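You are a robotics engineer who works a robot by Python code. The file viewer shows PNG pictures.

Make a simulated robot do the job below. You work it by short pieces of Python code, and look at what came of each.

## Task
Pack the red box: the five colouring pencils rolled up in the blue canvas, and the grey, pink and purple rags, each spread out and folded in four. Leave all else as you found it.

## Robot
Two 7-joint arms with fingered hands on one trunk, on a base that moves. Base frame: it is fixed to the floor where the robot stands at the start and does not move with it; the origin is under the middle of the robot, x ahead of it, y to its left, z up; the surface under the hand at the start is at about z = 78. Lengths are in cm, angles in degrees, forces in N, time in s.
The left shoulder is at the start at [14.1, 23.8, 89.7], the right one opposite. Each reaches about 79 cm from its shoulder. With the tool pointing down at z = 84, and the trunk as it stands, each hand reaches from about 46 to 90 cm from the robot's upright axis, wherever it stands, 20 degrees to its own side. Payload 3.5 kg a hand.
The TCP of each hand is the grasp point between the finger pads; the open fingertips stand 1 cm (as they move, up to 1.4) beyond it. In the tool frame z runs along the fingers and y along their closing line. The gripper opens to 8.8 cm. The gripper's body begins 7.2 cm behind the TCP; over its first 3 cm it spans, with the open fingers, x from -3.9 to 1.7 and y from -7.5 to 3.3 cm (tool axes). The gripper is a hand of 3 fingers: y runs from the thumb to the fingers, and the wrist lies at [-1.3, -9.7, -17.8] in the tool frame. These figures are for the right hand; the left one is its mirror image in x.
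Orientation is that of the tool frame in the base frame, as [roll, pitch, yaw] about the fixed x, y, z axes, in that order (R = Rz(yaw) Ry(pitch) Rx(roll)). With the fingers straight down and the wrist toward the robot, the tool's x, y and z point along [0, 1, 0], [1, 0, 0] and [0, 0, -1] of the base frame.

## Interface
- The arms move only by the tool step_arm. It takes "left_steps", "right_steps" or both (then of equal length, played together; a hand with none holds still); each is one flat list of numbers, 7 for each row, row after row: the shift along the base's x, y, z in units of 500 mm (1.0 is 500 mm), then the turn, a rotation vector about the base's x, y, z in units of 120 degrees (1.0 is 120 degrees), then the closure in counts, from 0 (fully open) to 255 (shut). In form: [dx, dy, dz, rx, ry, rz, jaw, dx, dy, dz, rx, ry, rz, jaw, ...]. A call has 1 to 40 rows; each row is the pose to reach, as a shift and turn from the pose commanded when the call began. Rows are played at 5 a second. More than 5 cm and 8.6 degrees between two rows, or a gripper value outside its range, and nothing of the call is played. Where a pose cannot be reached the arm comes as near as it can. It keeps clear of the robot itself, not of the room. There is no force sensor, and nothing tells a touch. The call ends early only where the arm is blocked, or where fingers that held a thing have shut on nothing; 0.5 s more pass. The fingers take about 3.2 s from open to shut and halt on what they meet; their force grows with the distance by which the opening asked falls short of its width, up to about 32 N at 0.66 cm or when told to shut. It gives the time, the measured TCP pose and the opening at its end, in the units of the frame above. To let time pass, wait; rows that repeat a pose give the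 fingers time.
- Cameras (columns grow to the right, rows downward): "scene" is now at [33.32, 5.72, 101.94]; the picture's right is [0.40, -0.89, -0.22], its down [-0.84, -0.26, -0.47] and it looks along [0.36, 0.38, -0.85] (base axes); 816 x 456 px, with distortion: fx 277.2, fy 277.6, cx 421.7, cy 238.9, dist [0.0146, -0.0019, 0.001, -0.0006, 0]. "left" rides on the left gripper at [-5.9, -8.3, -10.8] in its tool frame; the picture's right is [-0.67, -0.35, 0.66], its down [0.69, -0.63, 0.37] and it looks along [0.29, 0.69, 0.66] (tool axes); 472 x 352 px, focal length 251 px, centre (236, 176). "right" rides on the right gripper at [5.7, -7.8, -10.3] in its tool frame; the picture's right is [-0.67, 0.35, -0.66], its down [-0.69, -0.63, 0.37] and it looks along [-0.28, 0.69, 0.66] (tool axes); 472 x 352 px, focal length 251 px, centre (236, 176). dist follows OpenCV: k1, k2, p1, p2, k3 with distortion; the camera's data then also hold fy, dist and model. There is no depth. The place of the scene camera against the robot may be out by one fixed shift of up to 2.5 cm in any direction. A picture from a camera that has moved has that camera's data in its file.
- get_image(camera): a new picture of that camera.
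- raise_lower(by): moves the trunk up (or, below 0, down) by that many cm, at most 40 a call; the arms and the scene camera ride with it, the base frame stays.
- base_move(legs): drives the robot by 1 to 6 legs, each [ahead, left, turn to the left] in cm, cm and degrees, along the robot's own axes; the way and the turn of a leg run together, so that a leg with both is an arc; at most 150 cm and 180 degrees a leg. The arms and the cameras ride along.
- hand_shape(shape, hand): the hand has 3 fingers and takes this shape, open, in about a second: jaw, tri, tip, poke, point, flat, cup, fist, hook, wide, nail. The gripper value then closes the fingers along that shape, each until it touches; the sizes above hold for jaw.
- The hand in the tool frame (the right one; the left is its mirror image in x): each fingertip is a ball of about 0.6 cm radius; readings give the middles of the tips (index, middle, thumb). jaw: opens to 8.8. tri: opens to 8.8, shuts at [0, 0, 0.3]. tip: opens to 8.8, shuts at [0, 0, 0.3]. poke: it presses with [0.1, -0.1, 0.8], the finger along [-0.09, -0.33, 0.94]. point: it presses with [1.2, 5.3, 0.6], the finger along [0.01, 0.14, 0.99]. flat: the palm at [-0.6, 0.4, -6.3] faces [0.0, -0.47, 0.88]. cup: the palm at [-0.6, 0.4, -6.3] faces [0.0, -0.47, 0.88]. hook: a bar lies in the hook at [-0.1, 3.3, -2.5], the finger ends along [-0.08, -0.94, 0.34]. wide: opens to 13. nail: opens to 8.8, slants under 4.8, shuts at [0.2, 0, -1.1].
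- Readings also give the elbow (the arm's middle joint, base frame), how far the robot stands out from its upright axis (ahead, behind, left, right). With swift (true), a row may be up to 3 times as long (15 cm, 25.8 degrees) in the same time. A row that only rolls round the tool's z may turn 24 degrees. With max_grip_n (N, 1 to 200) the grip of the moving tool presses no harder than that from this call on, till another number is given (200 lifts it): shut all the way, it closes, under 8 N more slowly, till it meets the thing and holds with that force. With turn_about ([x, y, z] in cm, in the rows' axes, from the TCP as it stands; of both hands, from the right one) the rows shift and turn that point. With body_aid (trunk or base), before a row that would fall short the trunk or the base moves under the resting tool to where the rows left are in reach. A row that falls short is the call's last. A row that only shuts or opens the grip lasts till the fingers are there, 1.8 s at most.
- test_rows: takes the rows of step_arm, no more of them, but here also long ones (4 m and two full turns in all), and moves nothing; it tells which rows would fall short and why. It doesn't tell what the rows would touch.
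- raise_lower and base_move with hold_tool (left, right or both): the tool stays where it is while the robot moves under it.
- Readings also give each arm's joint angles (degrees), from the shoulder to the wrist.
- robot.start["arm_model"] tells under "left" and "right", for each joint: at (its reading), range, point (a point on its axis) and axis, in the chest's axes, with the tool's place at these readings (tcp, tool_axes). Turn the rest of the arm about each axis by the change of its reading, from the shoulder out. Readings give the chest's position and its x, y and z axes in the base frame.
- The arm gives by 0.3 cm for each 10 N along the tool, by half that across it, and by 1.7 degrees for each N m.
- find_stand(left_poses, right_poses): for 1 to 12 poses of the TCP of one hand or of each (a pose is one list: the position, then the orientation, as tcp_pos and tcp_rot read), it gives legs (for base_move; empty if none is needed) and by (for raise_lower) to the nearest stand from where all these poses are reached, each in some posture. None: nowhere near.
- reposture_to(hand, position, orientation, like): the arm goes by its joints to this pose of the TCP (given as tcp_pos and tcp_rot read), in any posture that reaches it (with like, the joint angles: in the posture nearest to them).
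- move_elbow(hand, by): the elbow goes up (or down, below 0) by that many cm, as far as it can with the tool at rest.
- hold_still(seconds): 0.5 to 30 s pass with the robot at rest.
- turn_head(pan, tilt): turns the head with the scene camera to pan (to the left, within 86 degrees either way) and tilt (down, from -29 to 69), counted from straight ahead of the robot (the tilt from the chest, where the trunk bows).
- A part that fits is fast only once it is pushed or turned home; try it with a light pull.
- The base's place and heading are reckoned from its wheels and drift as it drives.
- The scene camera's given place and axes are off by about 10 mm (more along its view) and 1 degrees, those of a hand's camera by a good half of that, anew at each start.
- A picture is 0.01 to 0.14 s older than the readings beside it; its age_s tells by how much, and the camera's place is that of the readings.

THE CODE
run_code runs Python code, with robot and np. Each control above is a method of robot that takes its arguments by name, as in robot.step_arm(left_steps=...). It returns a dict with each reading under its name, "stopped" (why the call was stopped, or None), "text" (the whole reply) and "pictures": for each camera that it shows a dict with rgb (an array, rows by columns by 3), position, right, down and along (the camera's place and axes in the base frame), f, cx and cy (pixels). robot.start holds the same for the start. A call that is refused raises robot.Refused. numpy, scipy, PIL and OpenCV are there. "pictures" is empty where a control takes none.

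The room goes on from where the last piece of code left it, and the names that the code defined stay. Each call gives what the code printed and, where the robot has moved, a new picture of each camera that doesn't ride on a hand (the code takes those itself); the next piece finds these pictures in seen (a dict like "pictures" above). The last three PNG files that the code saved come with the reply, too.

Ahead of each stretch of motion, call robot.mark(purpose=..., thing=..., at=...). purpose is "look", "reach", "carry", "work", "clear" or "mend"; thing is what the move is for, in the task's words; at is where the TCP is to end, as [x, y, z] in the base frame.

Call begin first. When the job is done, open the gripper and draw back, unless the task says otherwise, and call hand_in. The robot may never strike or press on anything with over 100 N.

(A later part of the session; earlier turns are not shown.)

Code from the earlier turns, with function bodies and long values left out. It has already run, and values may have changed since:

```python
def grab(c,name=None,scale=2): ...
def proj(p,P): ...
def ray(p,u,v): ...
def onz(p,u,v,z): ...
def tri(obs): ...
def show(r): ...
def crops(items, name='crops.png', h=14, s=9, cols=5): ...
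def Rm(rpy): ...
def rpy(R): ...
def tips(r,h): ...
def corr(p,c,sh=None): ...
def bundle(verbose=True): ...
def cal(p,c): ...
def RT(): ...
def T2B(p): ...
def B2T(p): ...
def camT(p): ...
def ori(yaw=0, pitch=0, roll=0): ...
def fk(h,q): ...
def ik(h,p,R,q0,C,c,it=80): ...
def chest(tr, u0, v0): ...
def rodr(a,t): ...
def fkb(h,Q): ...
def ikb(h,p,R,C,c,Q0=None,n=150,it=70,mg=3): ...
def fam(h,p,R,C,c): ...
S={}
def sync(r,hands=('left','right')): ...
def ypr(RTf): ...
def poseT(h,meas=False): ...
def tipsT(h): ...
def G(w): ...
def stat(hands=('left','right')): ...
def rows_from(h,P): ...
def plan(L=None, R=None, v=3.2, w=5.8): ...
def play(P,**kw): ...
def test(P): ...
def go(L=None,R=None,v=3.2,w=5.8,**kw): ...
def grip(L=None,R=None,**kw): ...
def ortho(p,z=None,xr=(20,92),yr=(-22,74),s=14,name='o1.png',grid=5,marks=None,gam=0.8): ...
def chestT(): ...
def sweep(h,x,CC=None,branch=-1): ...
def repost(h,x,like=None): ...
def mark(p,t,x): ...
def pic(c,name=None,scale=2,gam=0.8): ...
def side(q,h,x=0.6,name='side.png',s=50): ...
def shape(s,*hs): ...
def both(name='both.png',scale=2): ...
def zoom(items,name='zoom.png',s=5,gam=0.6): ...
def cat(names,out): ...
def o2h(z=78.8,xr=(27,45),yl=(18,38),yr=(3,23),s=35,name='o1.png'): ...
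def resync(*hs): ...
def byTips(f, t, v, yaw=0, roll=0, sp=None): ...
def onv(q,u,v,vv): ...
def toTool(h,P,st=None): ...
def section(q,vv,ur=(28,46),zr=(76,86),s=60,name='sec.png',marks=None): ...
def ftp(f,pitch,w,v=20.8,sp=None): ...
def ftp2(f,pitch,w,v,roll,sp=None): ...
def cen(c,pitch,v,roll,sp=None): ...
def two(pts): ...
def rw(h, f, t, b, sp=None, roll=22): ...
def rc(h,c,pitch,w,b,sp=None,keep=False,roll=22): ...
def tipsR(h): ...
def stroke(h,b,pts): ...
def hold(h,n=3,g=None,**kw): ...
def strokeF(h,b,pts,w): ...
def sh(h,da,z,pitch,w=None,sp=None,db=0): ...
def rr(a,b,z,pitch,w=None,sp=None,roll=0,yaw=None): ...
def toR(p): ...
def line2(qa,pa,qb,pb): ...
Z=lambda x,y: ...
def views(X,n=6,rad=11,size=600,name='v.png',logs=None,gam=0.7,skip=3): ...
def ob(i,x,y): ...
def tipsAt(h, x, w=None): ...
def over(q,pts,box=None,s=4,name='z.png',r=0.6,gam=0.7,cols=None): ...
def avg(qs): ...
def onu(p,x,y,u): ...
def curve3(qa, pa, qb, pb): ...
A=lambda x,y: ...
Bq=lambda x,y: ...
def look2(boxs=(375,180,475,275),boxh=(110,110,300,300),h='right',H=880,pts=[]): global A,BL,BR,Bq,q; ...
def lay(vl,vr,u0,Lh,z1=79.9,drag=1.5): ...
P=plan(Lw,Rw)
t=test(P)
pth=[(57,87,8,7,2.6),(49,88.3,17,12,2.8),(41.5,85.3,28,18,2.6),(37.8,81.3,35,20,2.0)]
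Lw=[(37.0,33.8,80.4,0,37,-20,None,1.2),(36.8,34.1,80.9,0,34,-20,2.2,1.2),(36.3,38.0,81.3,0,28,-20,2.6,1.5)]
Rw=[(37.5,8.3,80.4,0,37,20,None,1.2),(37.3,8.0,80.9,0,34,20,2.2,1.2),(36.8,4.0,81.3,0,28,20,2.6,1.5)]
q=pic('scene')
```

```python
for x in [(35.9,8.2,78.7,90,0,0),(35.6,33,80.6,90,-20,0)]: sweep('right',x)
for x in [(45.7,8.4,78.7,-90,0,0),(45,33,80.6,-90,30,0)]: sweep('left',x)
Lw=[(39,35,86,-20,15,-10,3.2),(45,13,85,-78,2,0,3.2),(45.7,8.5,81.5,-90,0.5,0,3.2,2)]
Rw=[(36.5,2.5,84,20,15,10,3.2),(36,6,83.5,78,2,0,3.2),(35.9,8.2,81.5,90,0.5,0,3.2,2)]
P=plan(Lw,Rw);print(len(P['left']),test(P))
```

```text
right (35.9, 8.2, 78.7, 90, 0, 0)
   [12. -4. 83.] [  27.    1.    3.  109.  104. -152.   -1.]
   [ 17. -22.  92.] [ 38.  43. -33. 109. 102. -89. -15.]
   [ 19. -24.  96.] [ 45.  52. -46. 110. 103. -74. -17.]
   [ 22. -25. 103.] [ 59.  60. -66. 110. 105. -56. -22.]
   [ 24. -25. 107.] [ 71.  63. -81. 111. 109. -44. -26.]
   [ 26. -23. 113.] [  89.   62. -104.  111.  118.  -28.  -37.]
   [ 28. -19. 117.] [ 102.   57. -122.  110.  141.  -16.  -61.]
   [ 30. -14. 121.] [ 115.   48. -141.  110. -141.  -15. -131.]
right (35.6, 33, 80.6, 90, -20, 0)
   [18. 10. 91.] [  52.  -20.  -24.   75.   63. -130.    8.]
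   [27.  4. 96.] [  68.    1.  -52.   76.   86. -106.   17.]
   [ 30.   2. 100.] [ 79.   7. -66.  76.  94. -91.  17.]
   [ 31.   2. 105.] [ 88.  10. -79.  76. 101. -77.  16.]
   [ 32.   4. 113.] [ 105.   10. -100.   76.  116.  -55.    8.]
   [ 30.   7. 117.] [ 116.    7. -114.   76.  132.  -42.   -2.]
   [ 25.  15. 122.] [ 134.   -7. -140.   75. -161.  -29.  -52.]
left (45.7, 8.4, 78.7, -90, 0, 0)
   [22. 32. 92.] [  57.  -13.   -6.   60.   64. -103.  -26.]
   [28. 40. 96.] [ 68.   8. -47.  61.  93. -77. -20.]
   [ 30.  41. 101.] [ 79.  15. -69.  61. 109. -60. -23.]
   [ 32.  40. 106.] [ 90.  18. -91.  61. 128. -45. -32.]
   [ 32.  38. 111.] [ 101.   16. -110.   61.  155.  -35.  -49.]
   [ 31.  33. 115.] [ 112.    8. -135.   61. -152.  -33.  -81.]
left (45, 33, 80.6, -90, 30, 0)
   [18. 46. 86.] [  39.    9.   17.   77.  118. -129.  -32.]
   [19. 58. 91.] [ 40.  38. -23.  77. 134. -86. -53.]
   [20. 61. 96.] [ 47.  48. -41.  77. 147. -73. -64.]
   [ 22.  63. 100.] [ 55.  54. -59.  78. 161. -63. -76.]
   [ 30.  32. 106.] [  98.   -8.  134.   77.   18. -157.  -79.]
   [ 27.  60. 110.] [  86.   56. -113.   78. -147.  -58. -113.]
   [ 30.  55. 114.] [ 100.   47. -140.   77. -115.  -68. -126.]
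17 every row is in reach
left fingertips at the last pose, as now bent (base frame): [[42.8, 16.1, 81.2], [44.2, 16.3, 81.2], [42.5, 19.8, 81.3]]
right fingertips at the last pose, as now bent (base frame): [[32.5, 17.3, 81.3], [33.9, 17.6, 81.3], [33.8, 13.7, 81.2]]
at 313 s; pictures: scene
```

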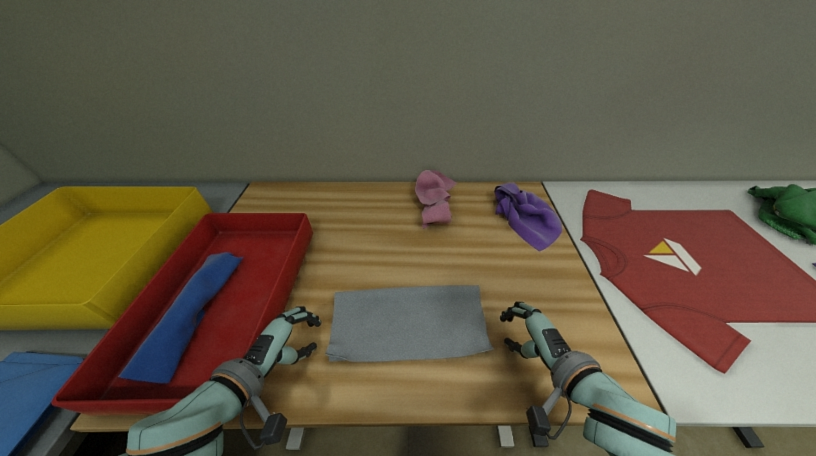

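```python
mark('reach','grey rag',(35.9,8.2,78.7));play(P);stat()
BL,BR=both('b.png')
ortho(BL,z=78.5,xr=(39,52),yr=(2,15),s=55,name='oL.png',grid=1,marks=list(tipsT('left')));ortho(BR,z=78.5,xr=(30,43),yr=(2,15),s=55,name='oR.png',grid=1,marks=list(tipsT('right')));cat(['oL.png','oR.png'],'o1.png')
```

```text
left meas [ 45.71   8.48  81.47 -90.2    0.6   -0.3 ] cmd [ 45.7   8.5  81.5 -90.    0.5   0. ] w 3.2 q [ 76.  16. -59.  67. 103. -70. -16.] elb [ 30.  42. 100.]
right meas [35.89  8.12 81.59 89.8   0.7   0.2 ] cmd [35.9  8.2 81.5 90.   0.5  0. ] w 3.08 q [ 48.  55. -45. 114. 106. -74. -14.] elb [ 20. -25.  98.]
t 317.1 trunk [-19.4, 26.0] stopped None
at 317 s; pictures: scene, b.png, o1.png
```

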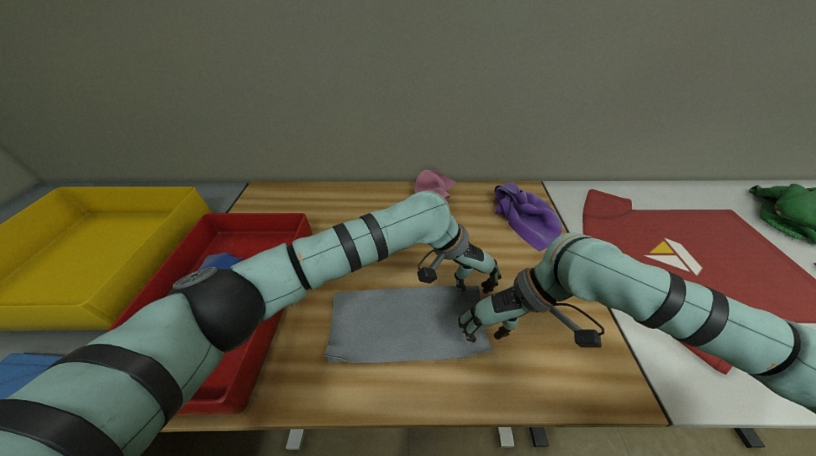

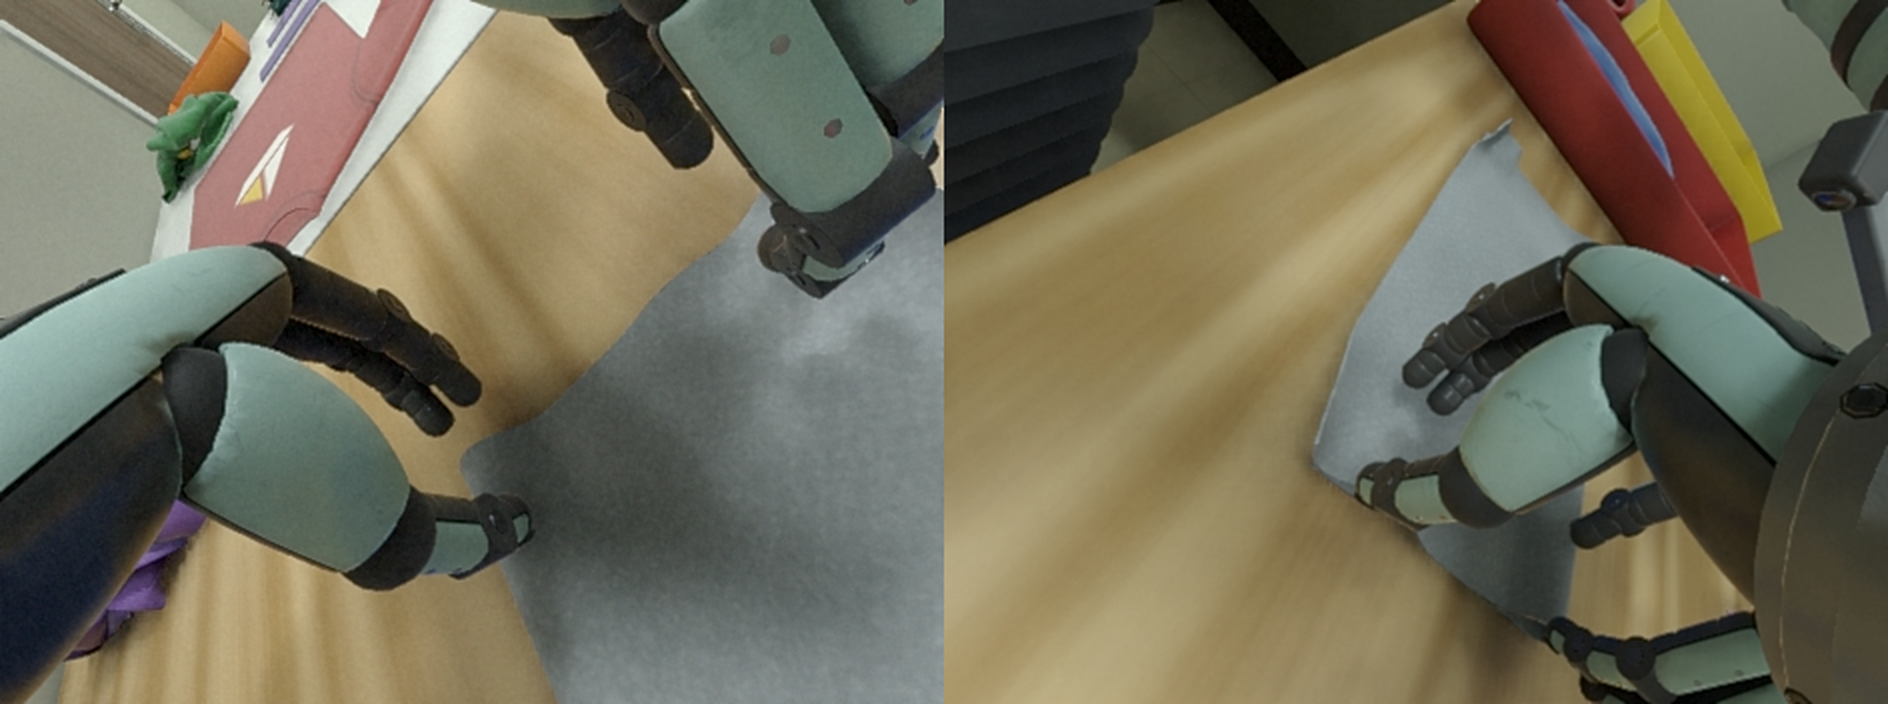

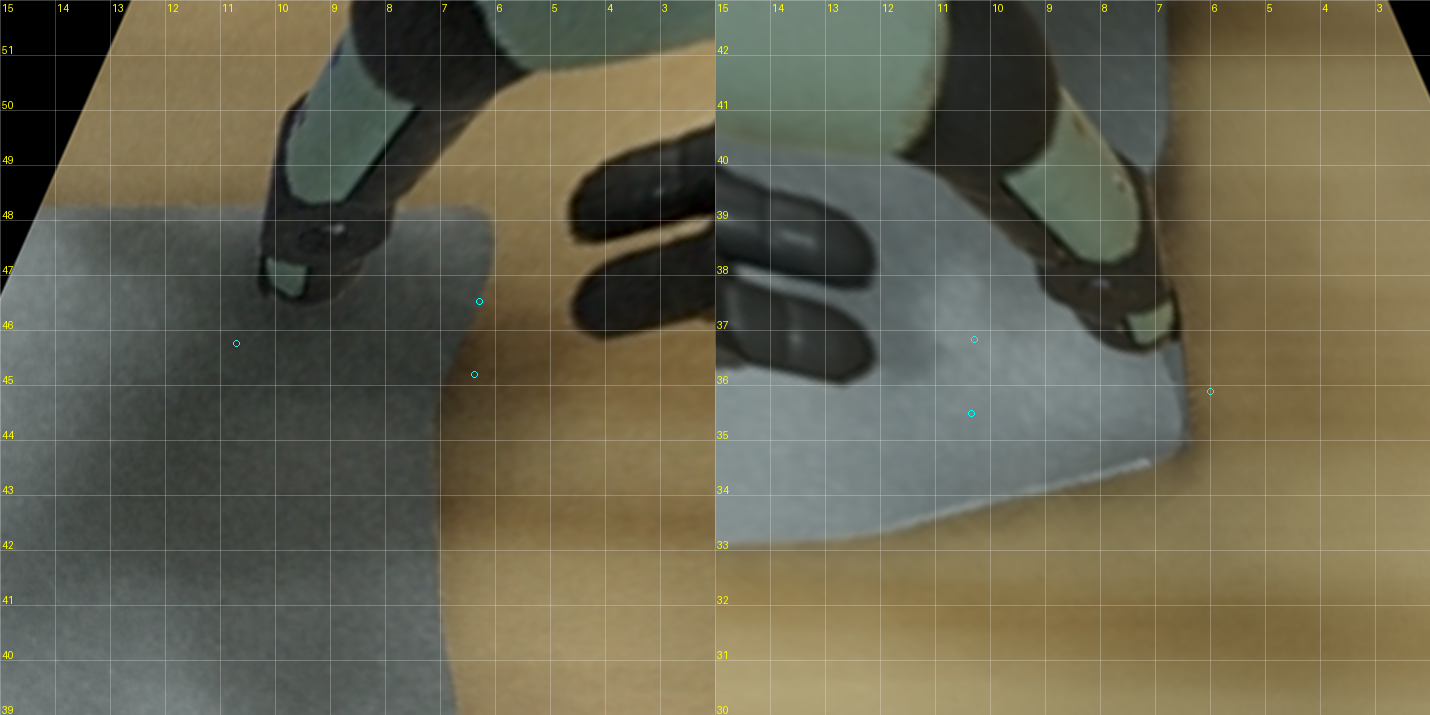

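```python
go([(45.7,8.55,78.6,-90,-1.3,0,3.2,1.2)],[(36.2,8.05,78.6,90,1.6,0,3.2,1.2)]);stat();print(np.round(tipsT('left'),2),np.round(tipsT('right'),2))
grip(0,0,max_grip_n=20);stat();print(S['left_fingertips'],S['right_fingertips'])
BL,BR=both('b.png');q=pic('scene');zoom([(q,(400,240,540,380))],'z.png',7)
```

```text
left meas [ 45.71   8.46  79.04 -90.2   -1.2    0.  ] cmd [ 45.7    8.55  78.6  -90.    -1.3    0.  ] w 3.31 q [ 75.  14. -60.  62. 101. -69. -19.] elb [30. 41. 99.]
right meas [36.1   7.99 79.07 89.8   1.7  -0.1 ] cmd [36.2   8.05 78.6  90.    1.6   0.  ] w 3.16 q [ 44.  53. -45. 111. 104. -72. -19.] elb [ 19. -25.  97.]
t 318.2 trunk [-19.4, 26.0] stopped None
[[45.19  6.36 78.73]
 [46.59  6.36 78.7 ]
 [45.85 10.62 78.89]] [[35.53 10.04 78.84]
 [36.97 10.1  78.84]
 [36.07  5.86 78.78]]
left meas [ 45.69   8.49  79.03 -90.2   -1.4    0.  ] cmd [ 45.7    8.55  78.6  -90.    -1.3    0.  ] w 0.0 q [ 75.  14. -60.  63. 101. -69. -18.] elb [30. 41. 99.]
right meas [36.23  8.02 79.09 89.81  1.7  -0.3 ] cmd [36.2   8.05 78.6  90.    1.6   0.  ] w 0.0 q [ 45.  53. -45. 111. 104. -72. -19.] elb [ 19. -24.  97.]
t 321.1 trunk [-19.4, 26.0] stopped None
[[-0.51, 0.03, 0.35], [0.86, -0.24, 0.35], [0.04, -1.31, 0.21]] [[0.64, 0.08, 0.23], [-0.81, 0.33, 0.3], [0.01, -0.73, 0.34]]
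at 321 s; pictures: scene, b.png, z.png
```

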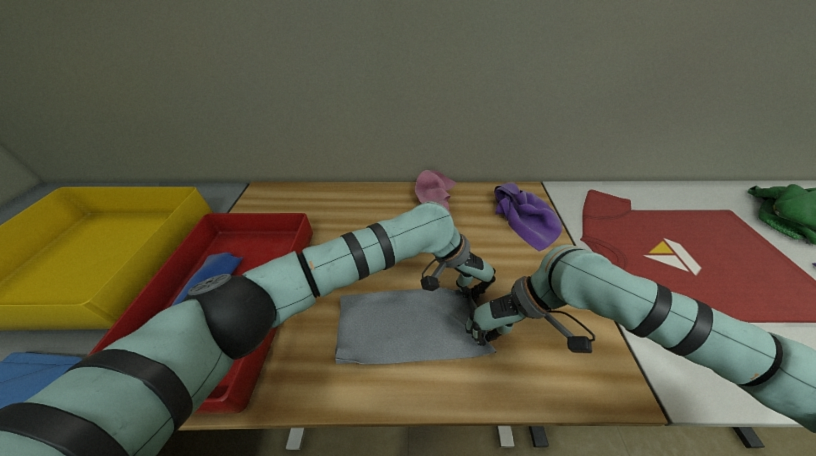

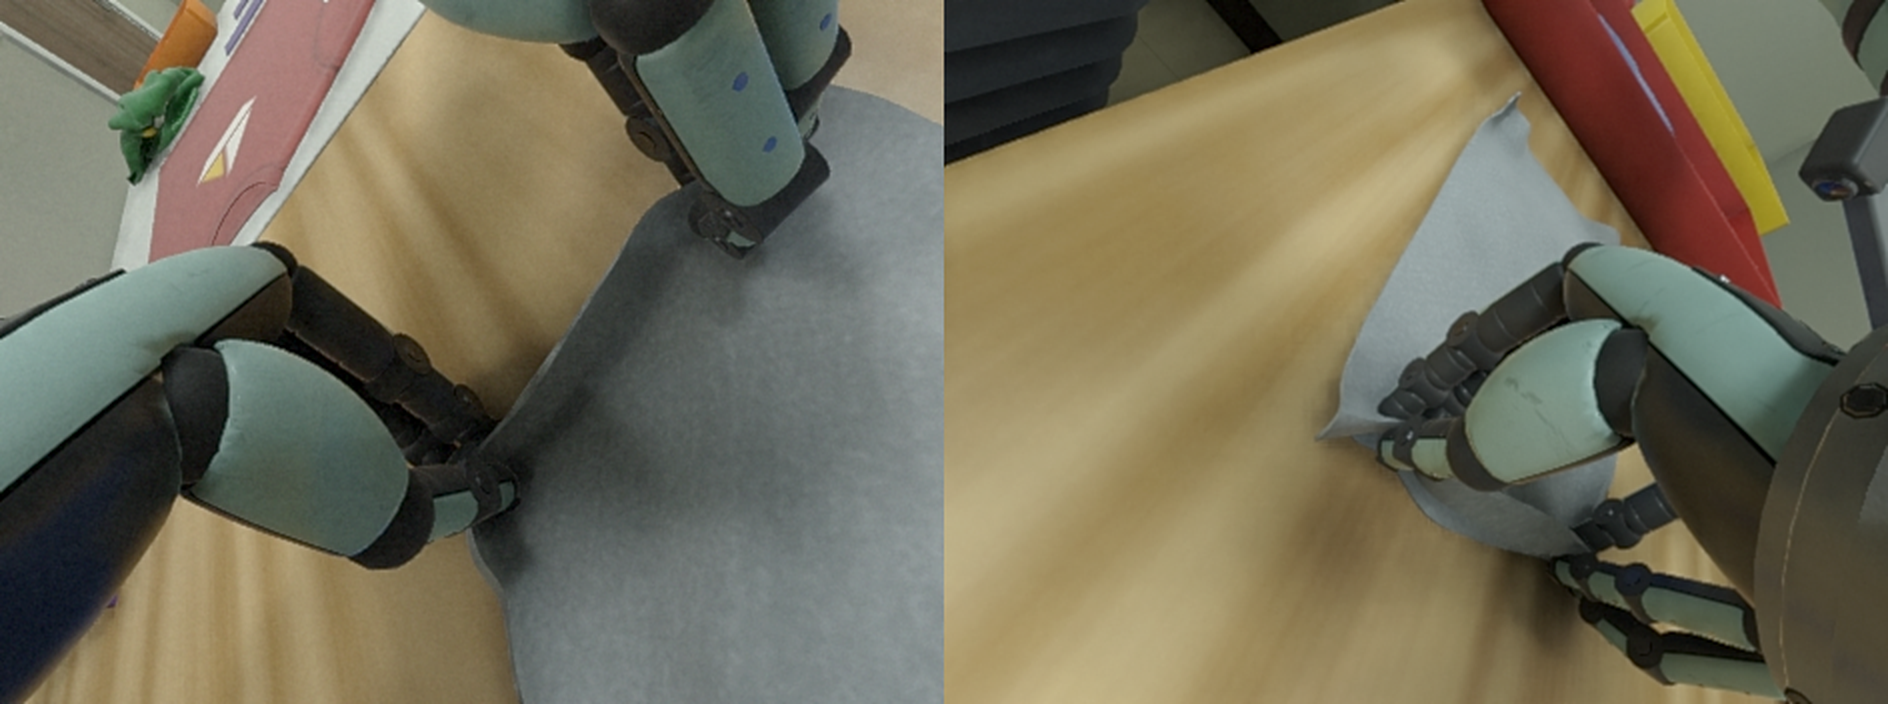

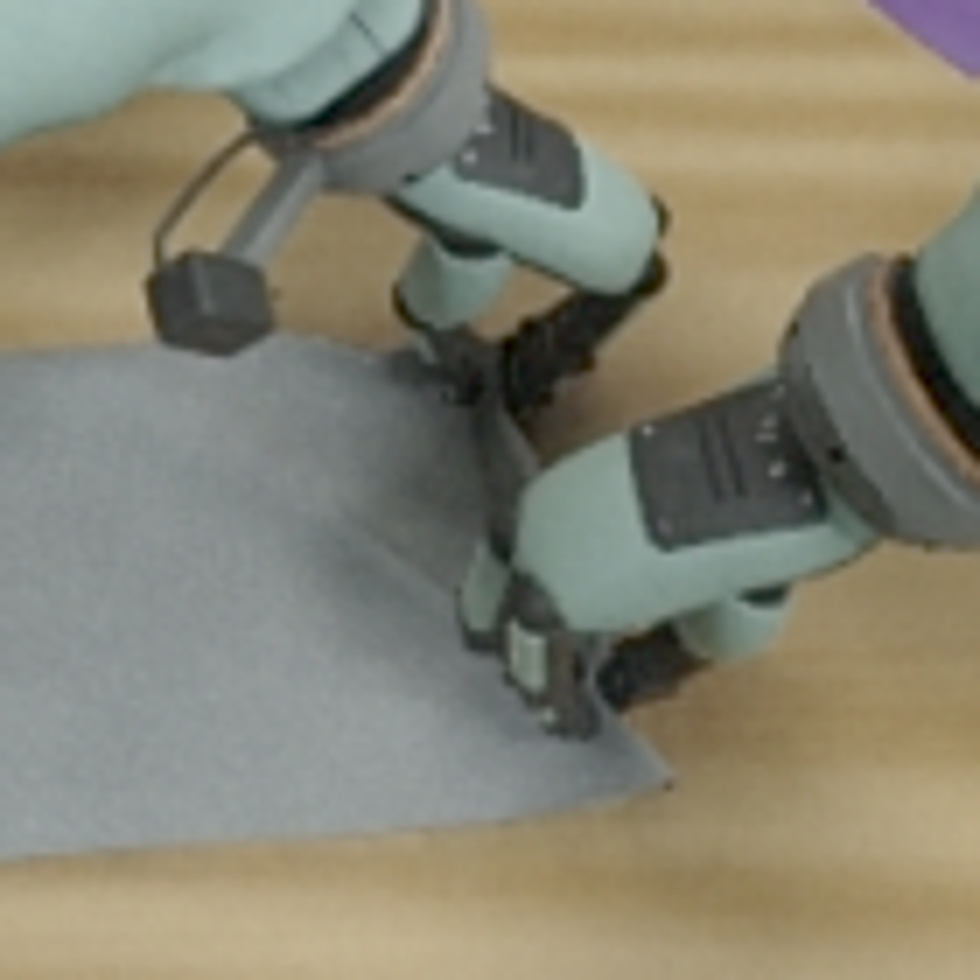

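```python
mark('work','grey rag',(35.3,31,80.6))
go([(45.6,8.9,81,-90,0,0,None,1.5),(45.5,12,85.5,-90,4,0,None,2.2)],[(36.1,8.4,81,90,0,0,None,1.5),(36.0,11.6,85.5,90,-4,0,None,2.2)]);stat()
BL,BR=both('b.png');q=pic('scene');zoom([(q,(320,230,540,380))],'z.png',7);ortho(q,z=78.5,xr=(26,56),yr=(0,42),s=30,name='o1.png',grid=2)
```

```text
left meas [ 45.51  12.03  85.51 -89.91   3.9    0.2 ] cmd [ 45.5  12.   85.5 -90.    4.    0. ] w 0.0 q [ 74.  25. -56.  79. 106. -71. -13.] elb [ 30.  47. 101.]
right meas [35.99 11.53 85.6  89.89 -4.   -0.2 ] cmd [36.  11.6 85.5 90.  -4.   0. ] w 0.0 q [ 58.  52. -49. 116. 106. -81.   1.] elb [ 24. -22. 100.]
t 323.2 trunk [-19.4, 26.0] stopped None
at 323 s; pictures: scene, b.png, z.png, o1.png
```

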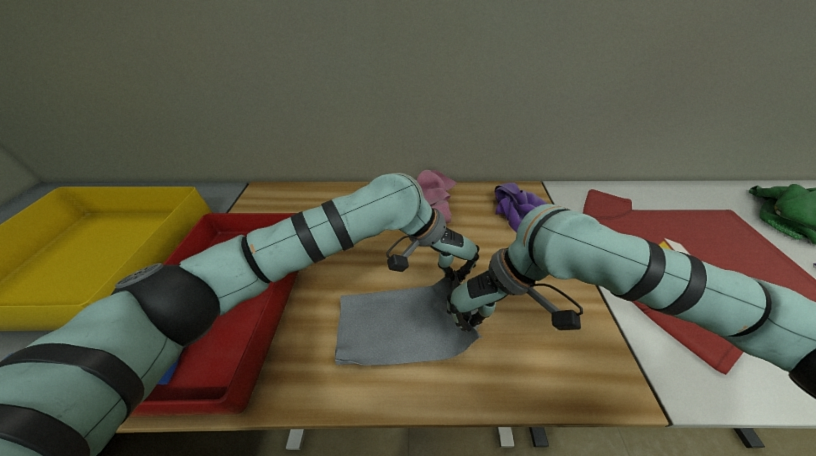

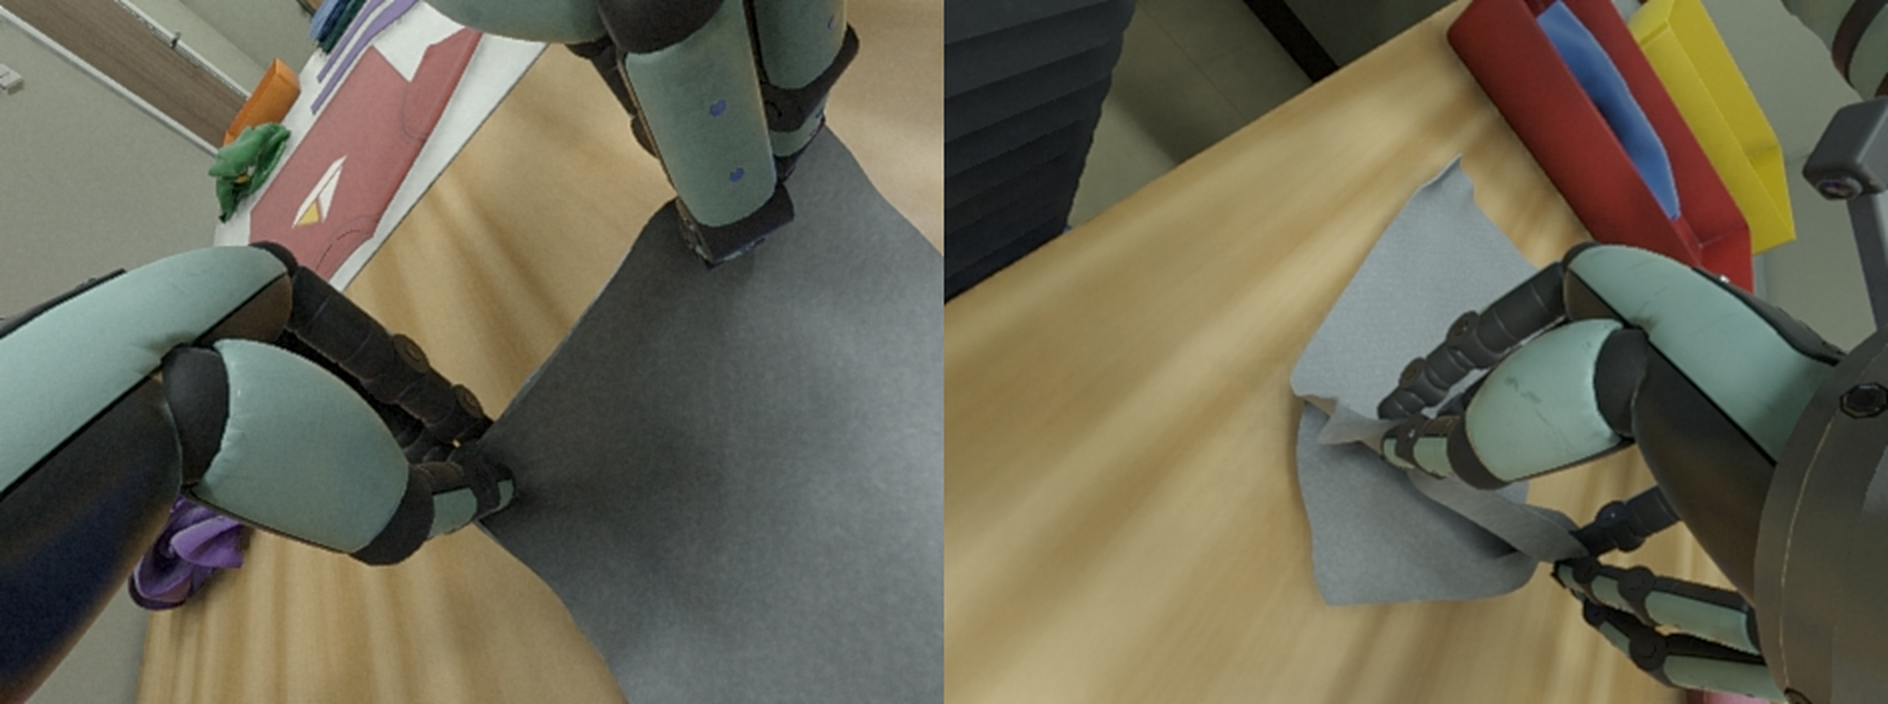

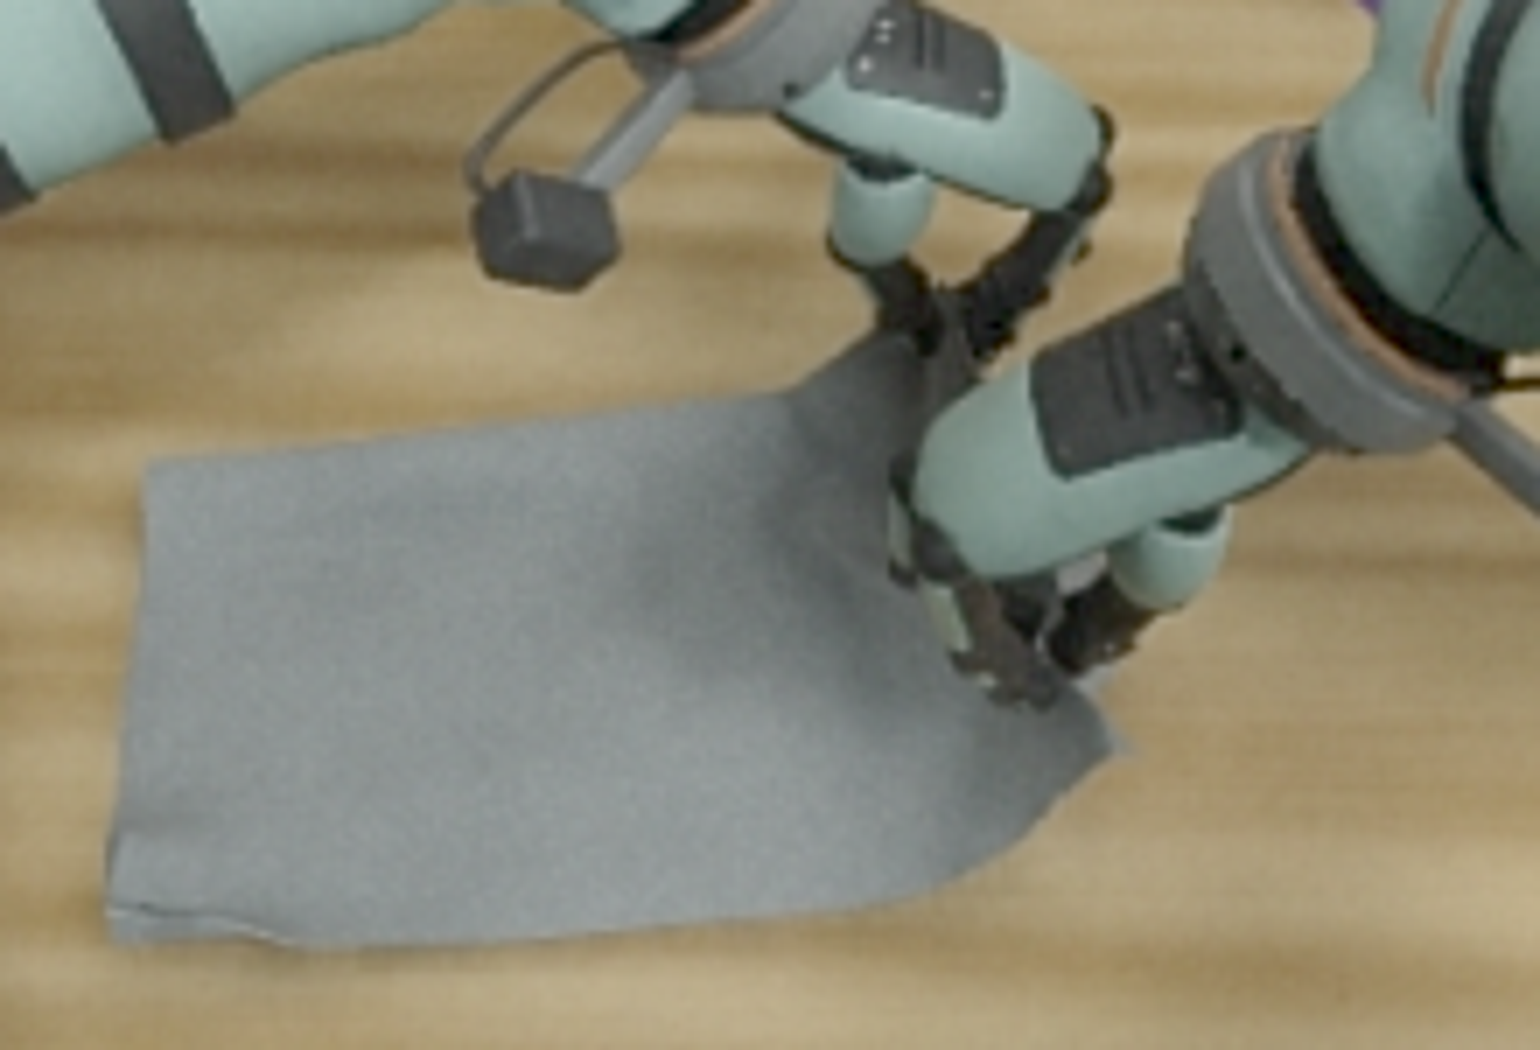

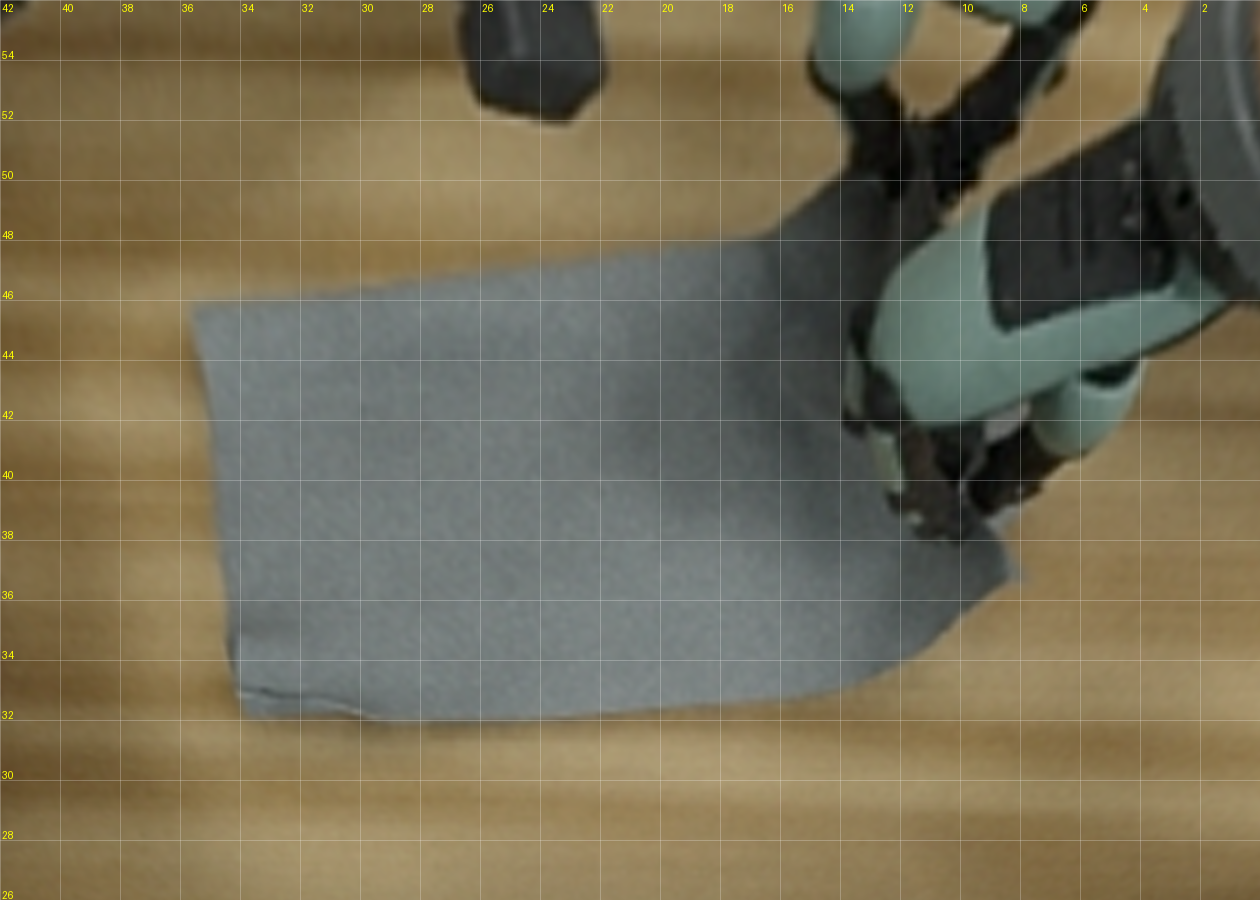

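```python
BR=pic('right');over(BR,[],(150,160,350,330),6)
for z in (78.2,79,80): print(z,np.round(onz(BR,190.5,301.5,z),1))
for p in [(230,301),(270,297),(290,290)]: print(p,[np.round(onz(BR,*p,z),1) for z in (79,81,83)])
print(np.round(tipsT('left'),1),np.round(tipsT('right'),1),BR['position'])
```

```text
78.2 [40.2  7.5 78.2]
79 [39.8  7.3 79. ]
80 [39.3  7.1 80. ]
(230, 301) [array([43.2,  9.3, 79. ]), array([41.8,  8.6, 81. ]), array([40.4,  7.9, 83. ])]
(270, 297) [array([47.4, 12. , 79. ]), array([45.5, 11. , 81. ]), array([43.7, 10. , 83. ])]
(290, 290) [array([49.7, 14.1, 79. ]), array([47.6, 12.9, 81. ]), array([45.5, 11.7, 83. ])]
[[45.1 11.9 85.2]
 [46.4 12.1 85. ]
 [45.5 13.2 85.2]] [[35.3 11.6 85.4]
 [37.2 11.7 85.3]
 [36.1 10.9 85.4]] [29.78  2.7  97.99]
at 323 s; pictures: z.png
```

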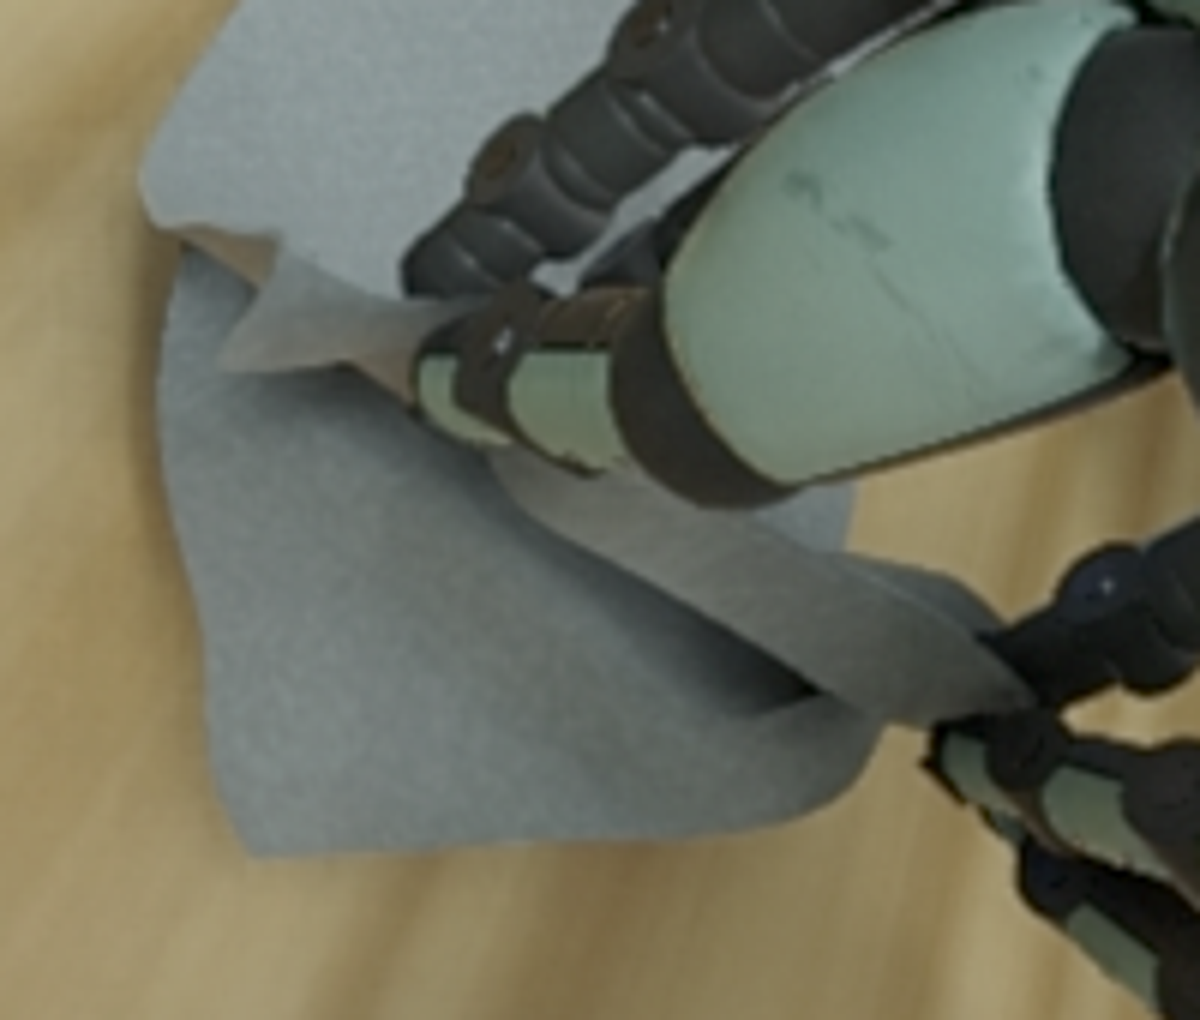

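```python
mark('mend','grey rag',(36.2,8,81))
go([(45.6,9.2,81.5,-90,1,0,None,2),(45.4,8.3,79.6,-90,0,0,None,1.5)],[(36.1,8.8,81.5,90,0,0,None,2),(36.1,7.9,79.7,90,1,0,None,1.5)])
go(R=[(36.1,7.4,80.0,90,2,0,2.6),(36.1,7.2,81.6,90,2.6,0,3.3,1.5)]);stat()
BL,BR=both('b.png')
ortho(BL,z=78.4,xr=(32,50),yr=(1,15),s=48,name='oL.png',grid=1,marks=list(tipsT('left')));ortho(BR,z=78.4,xr=(30,48),yr=(1,15),s=48,name='oR.png',grid=1,marks=list(tipsT('right')));cat(['oL.png','oR.png'],'o1.png')
```

```text
left meas [ 45.39   8.37  79.54 -89.9    0.1    0.  ] cmd [ 45.4   8.3  79.6 -90.   -0.    0. ] w 0.0 q [ 74.  15. -60.  66. 100. -68. -17.] elb [30. 42. 99.]
right meas [36.11  7.16 81.72 90.01  2.7  -0.2 ] cmd [36.1  7.2 81.6 90.   2.6  0. ] w 3.2 q [ 46.  56. -43. 114. 108. -73. -18.] elb [ 19. -26.  98.]
t 327.0 trunk [-19.4, 26.0] stopped None
at 327 s; pictures: scene, b.png, o1.png
```

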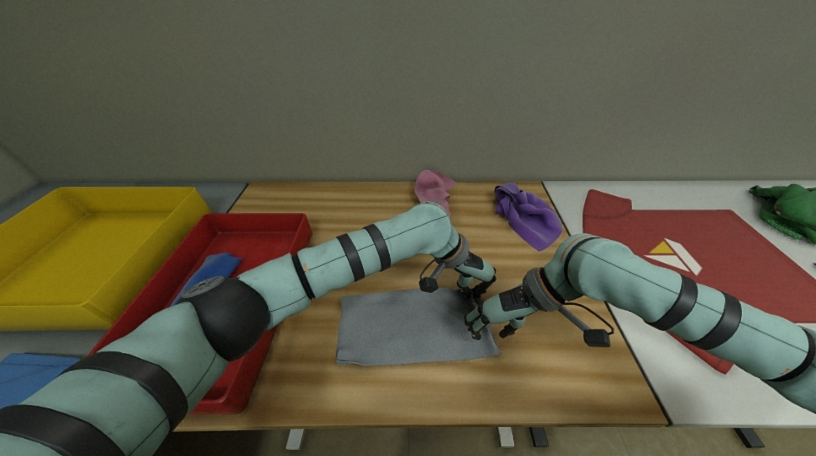

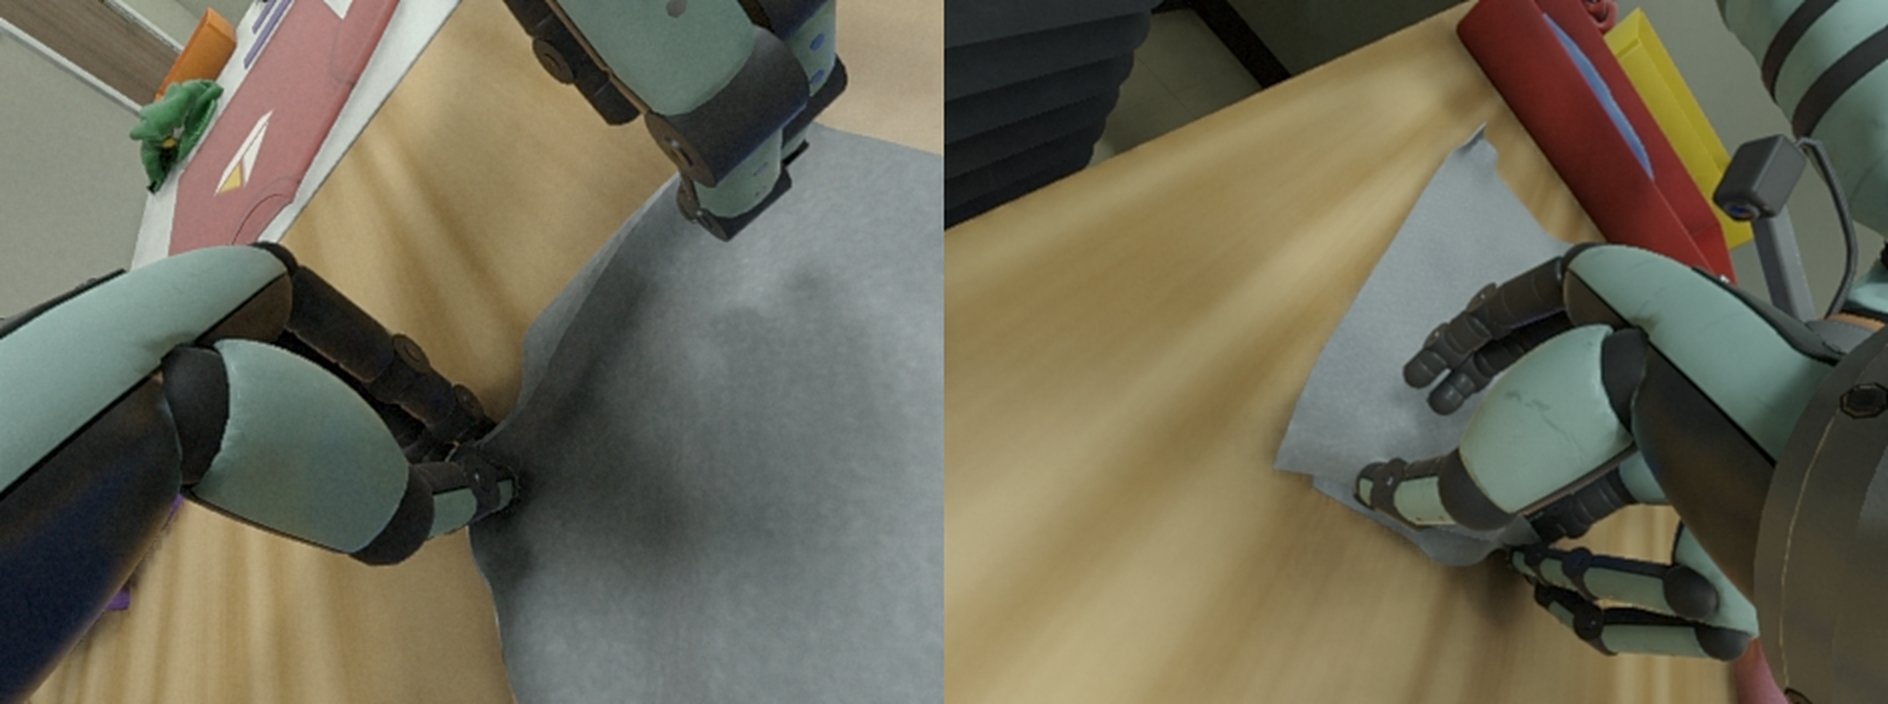

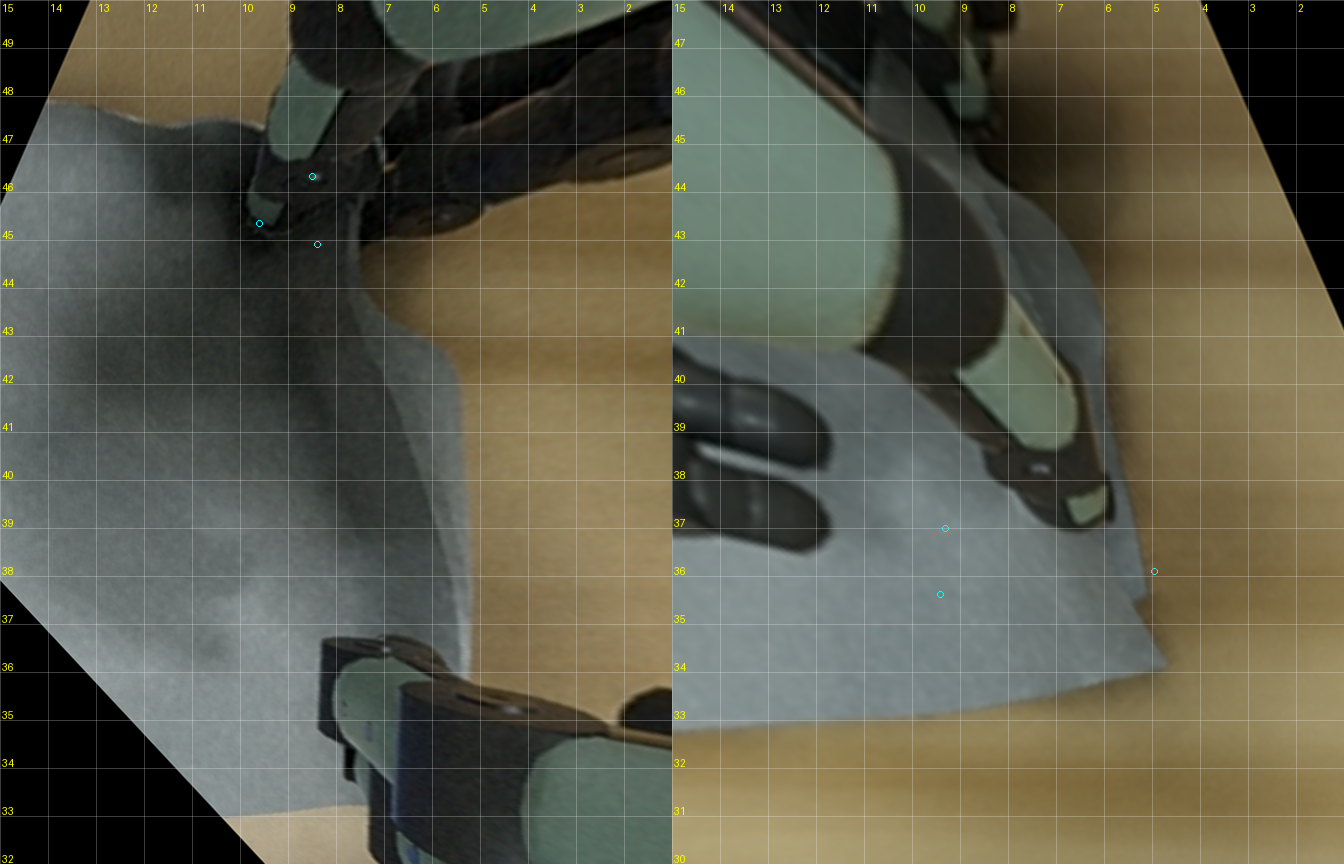

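```python
go(R=[(37.3,7.15,78.5,90,2.9,0,3.3,1.2)]);stat(['right']);print(np.round(tipsT('right'),2))
go(R=[(37.3,7.15,78.5,90,4.6,0,1.4)]);stat(['right']);print(np.round(tipsT('right'),2))
BL,BR=both('b.png');zoom([(BR,(150,170,310,300)),(BL,(250,40,410,200))],'z.png',5.8)
```

```text
right meas [37.27  7.15 79.06 90.    2.8   0.1 ] cmd [37.3   7.15 78.5  90.    2.9   0.  ] w 3.35 q [ 44.  53. -44. 108. 107. -72. -23.] elb [ 19. -25.  97.]
t 328.2 trunk [-19.4, 26.0] stopped None
[[36.78  9.39 78.85]
 [38.14  9.28 78.78]
 [37.22  4.85 78.72]]
right meas [37.28  7.24 78.89 90.1   5.    0.  ] cmd [37.3   7.15 78.5  90.    4.6   0.  ] w 1.4 q [ 43.  53. -43. 107. 108. -71. -26.] elb [ 19. -25.  96.]
t 329.5 trunk [-19.4, 26.0] stopped None
[[36.84  8.24 78.79]
 [38.27  8.39 78.77]
 [37.16  6.97 78.95]]
at 330 s; pictures: scene, b.png, z.png
```

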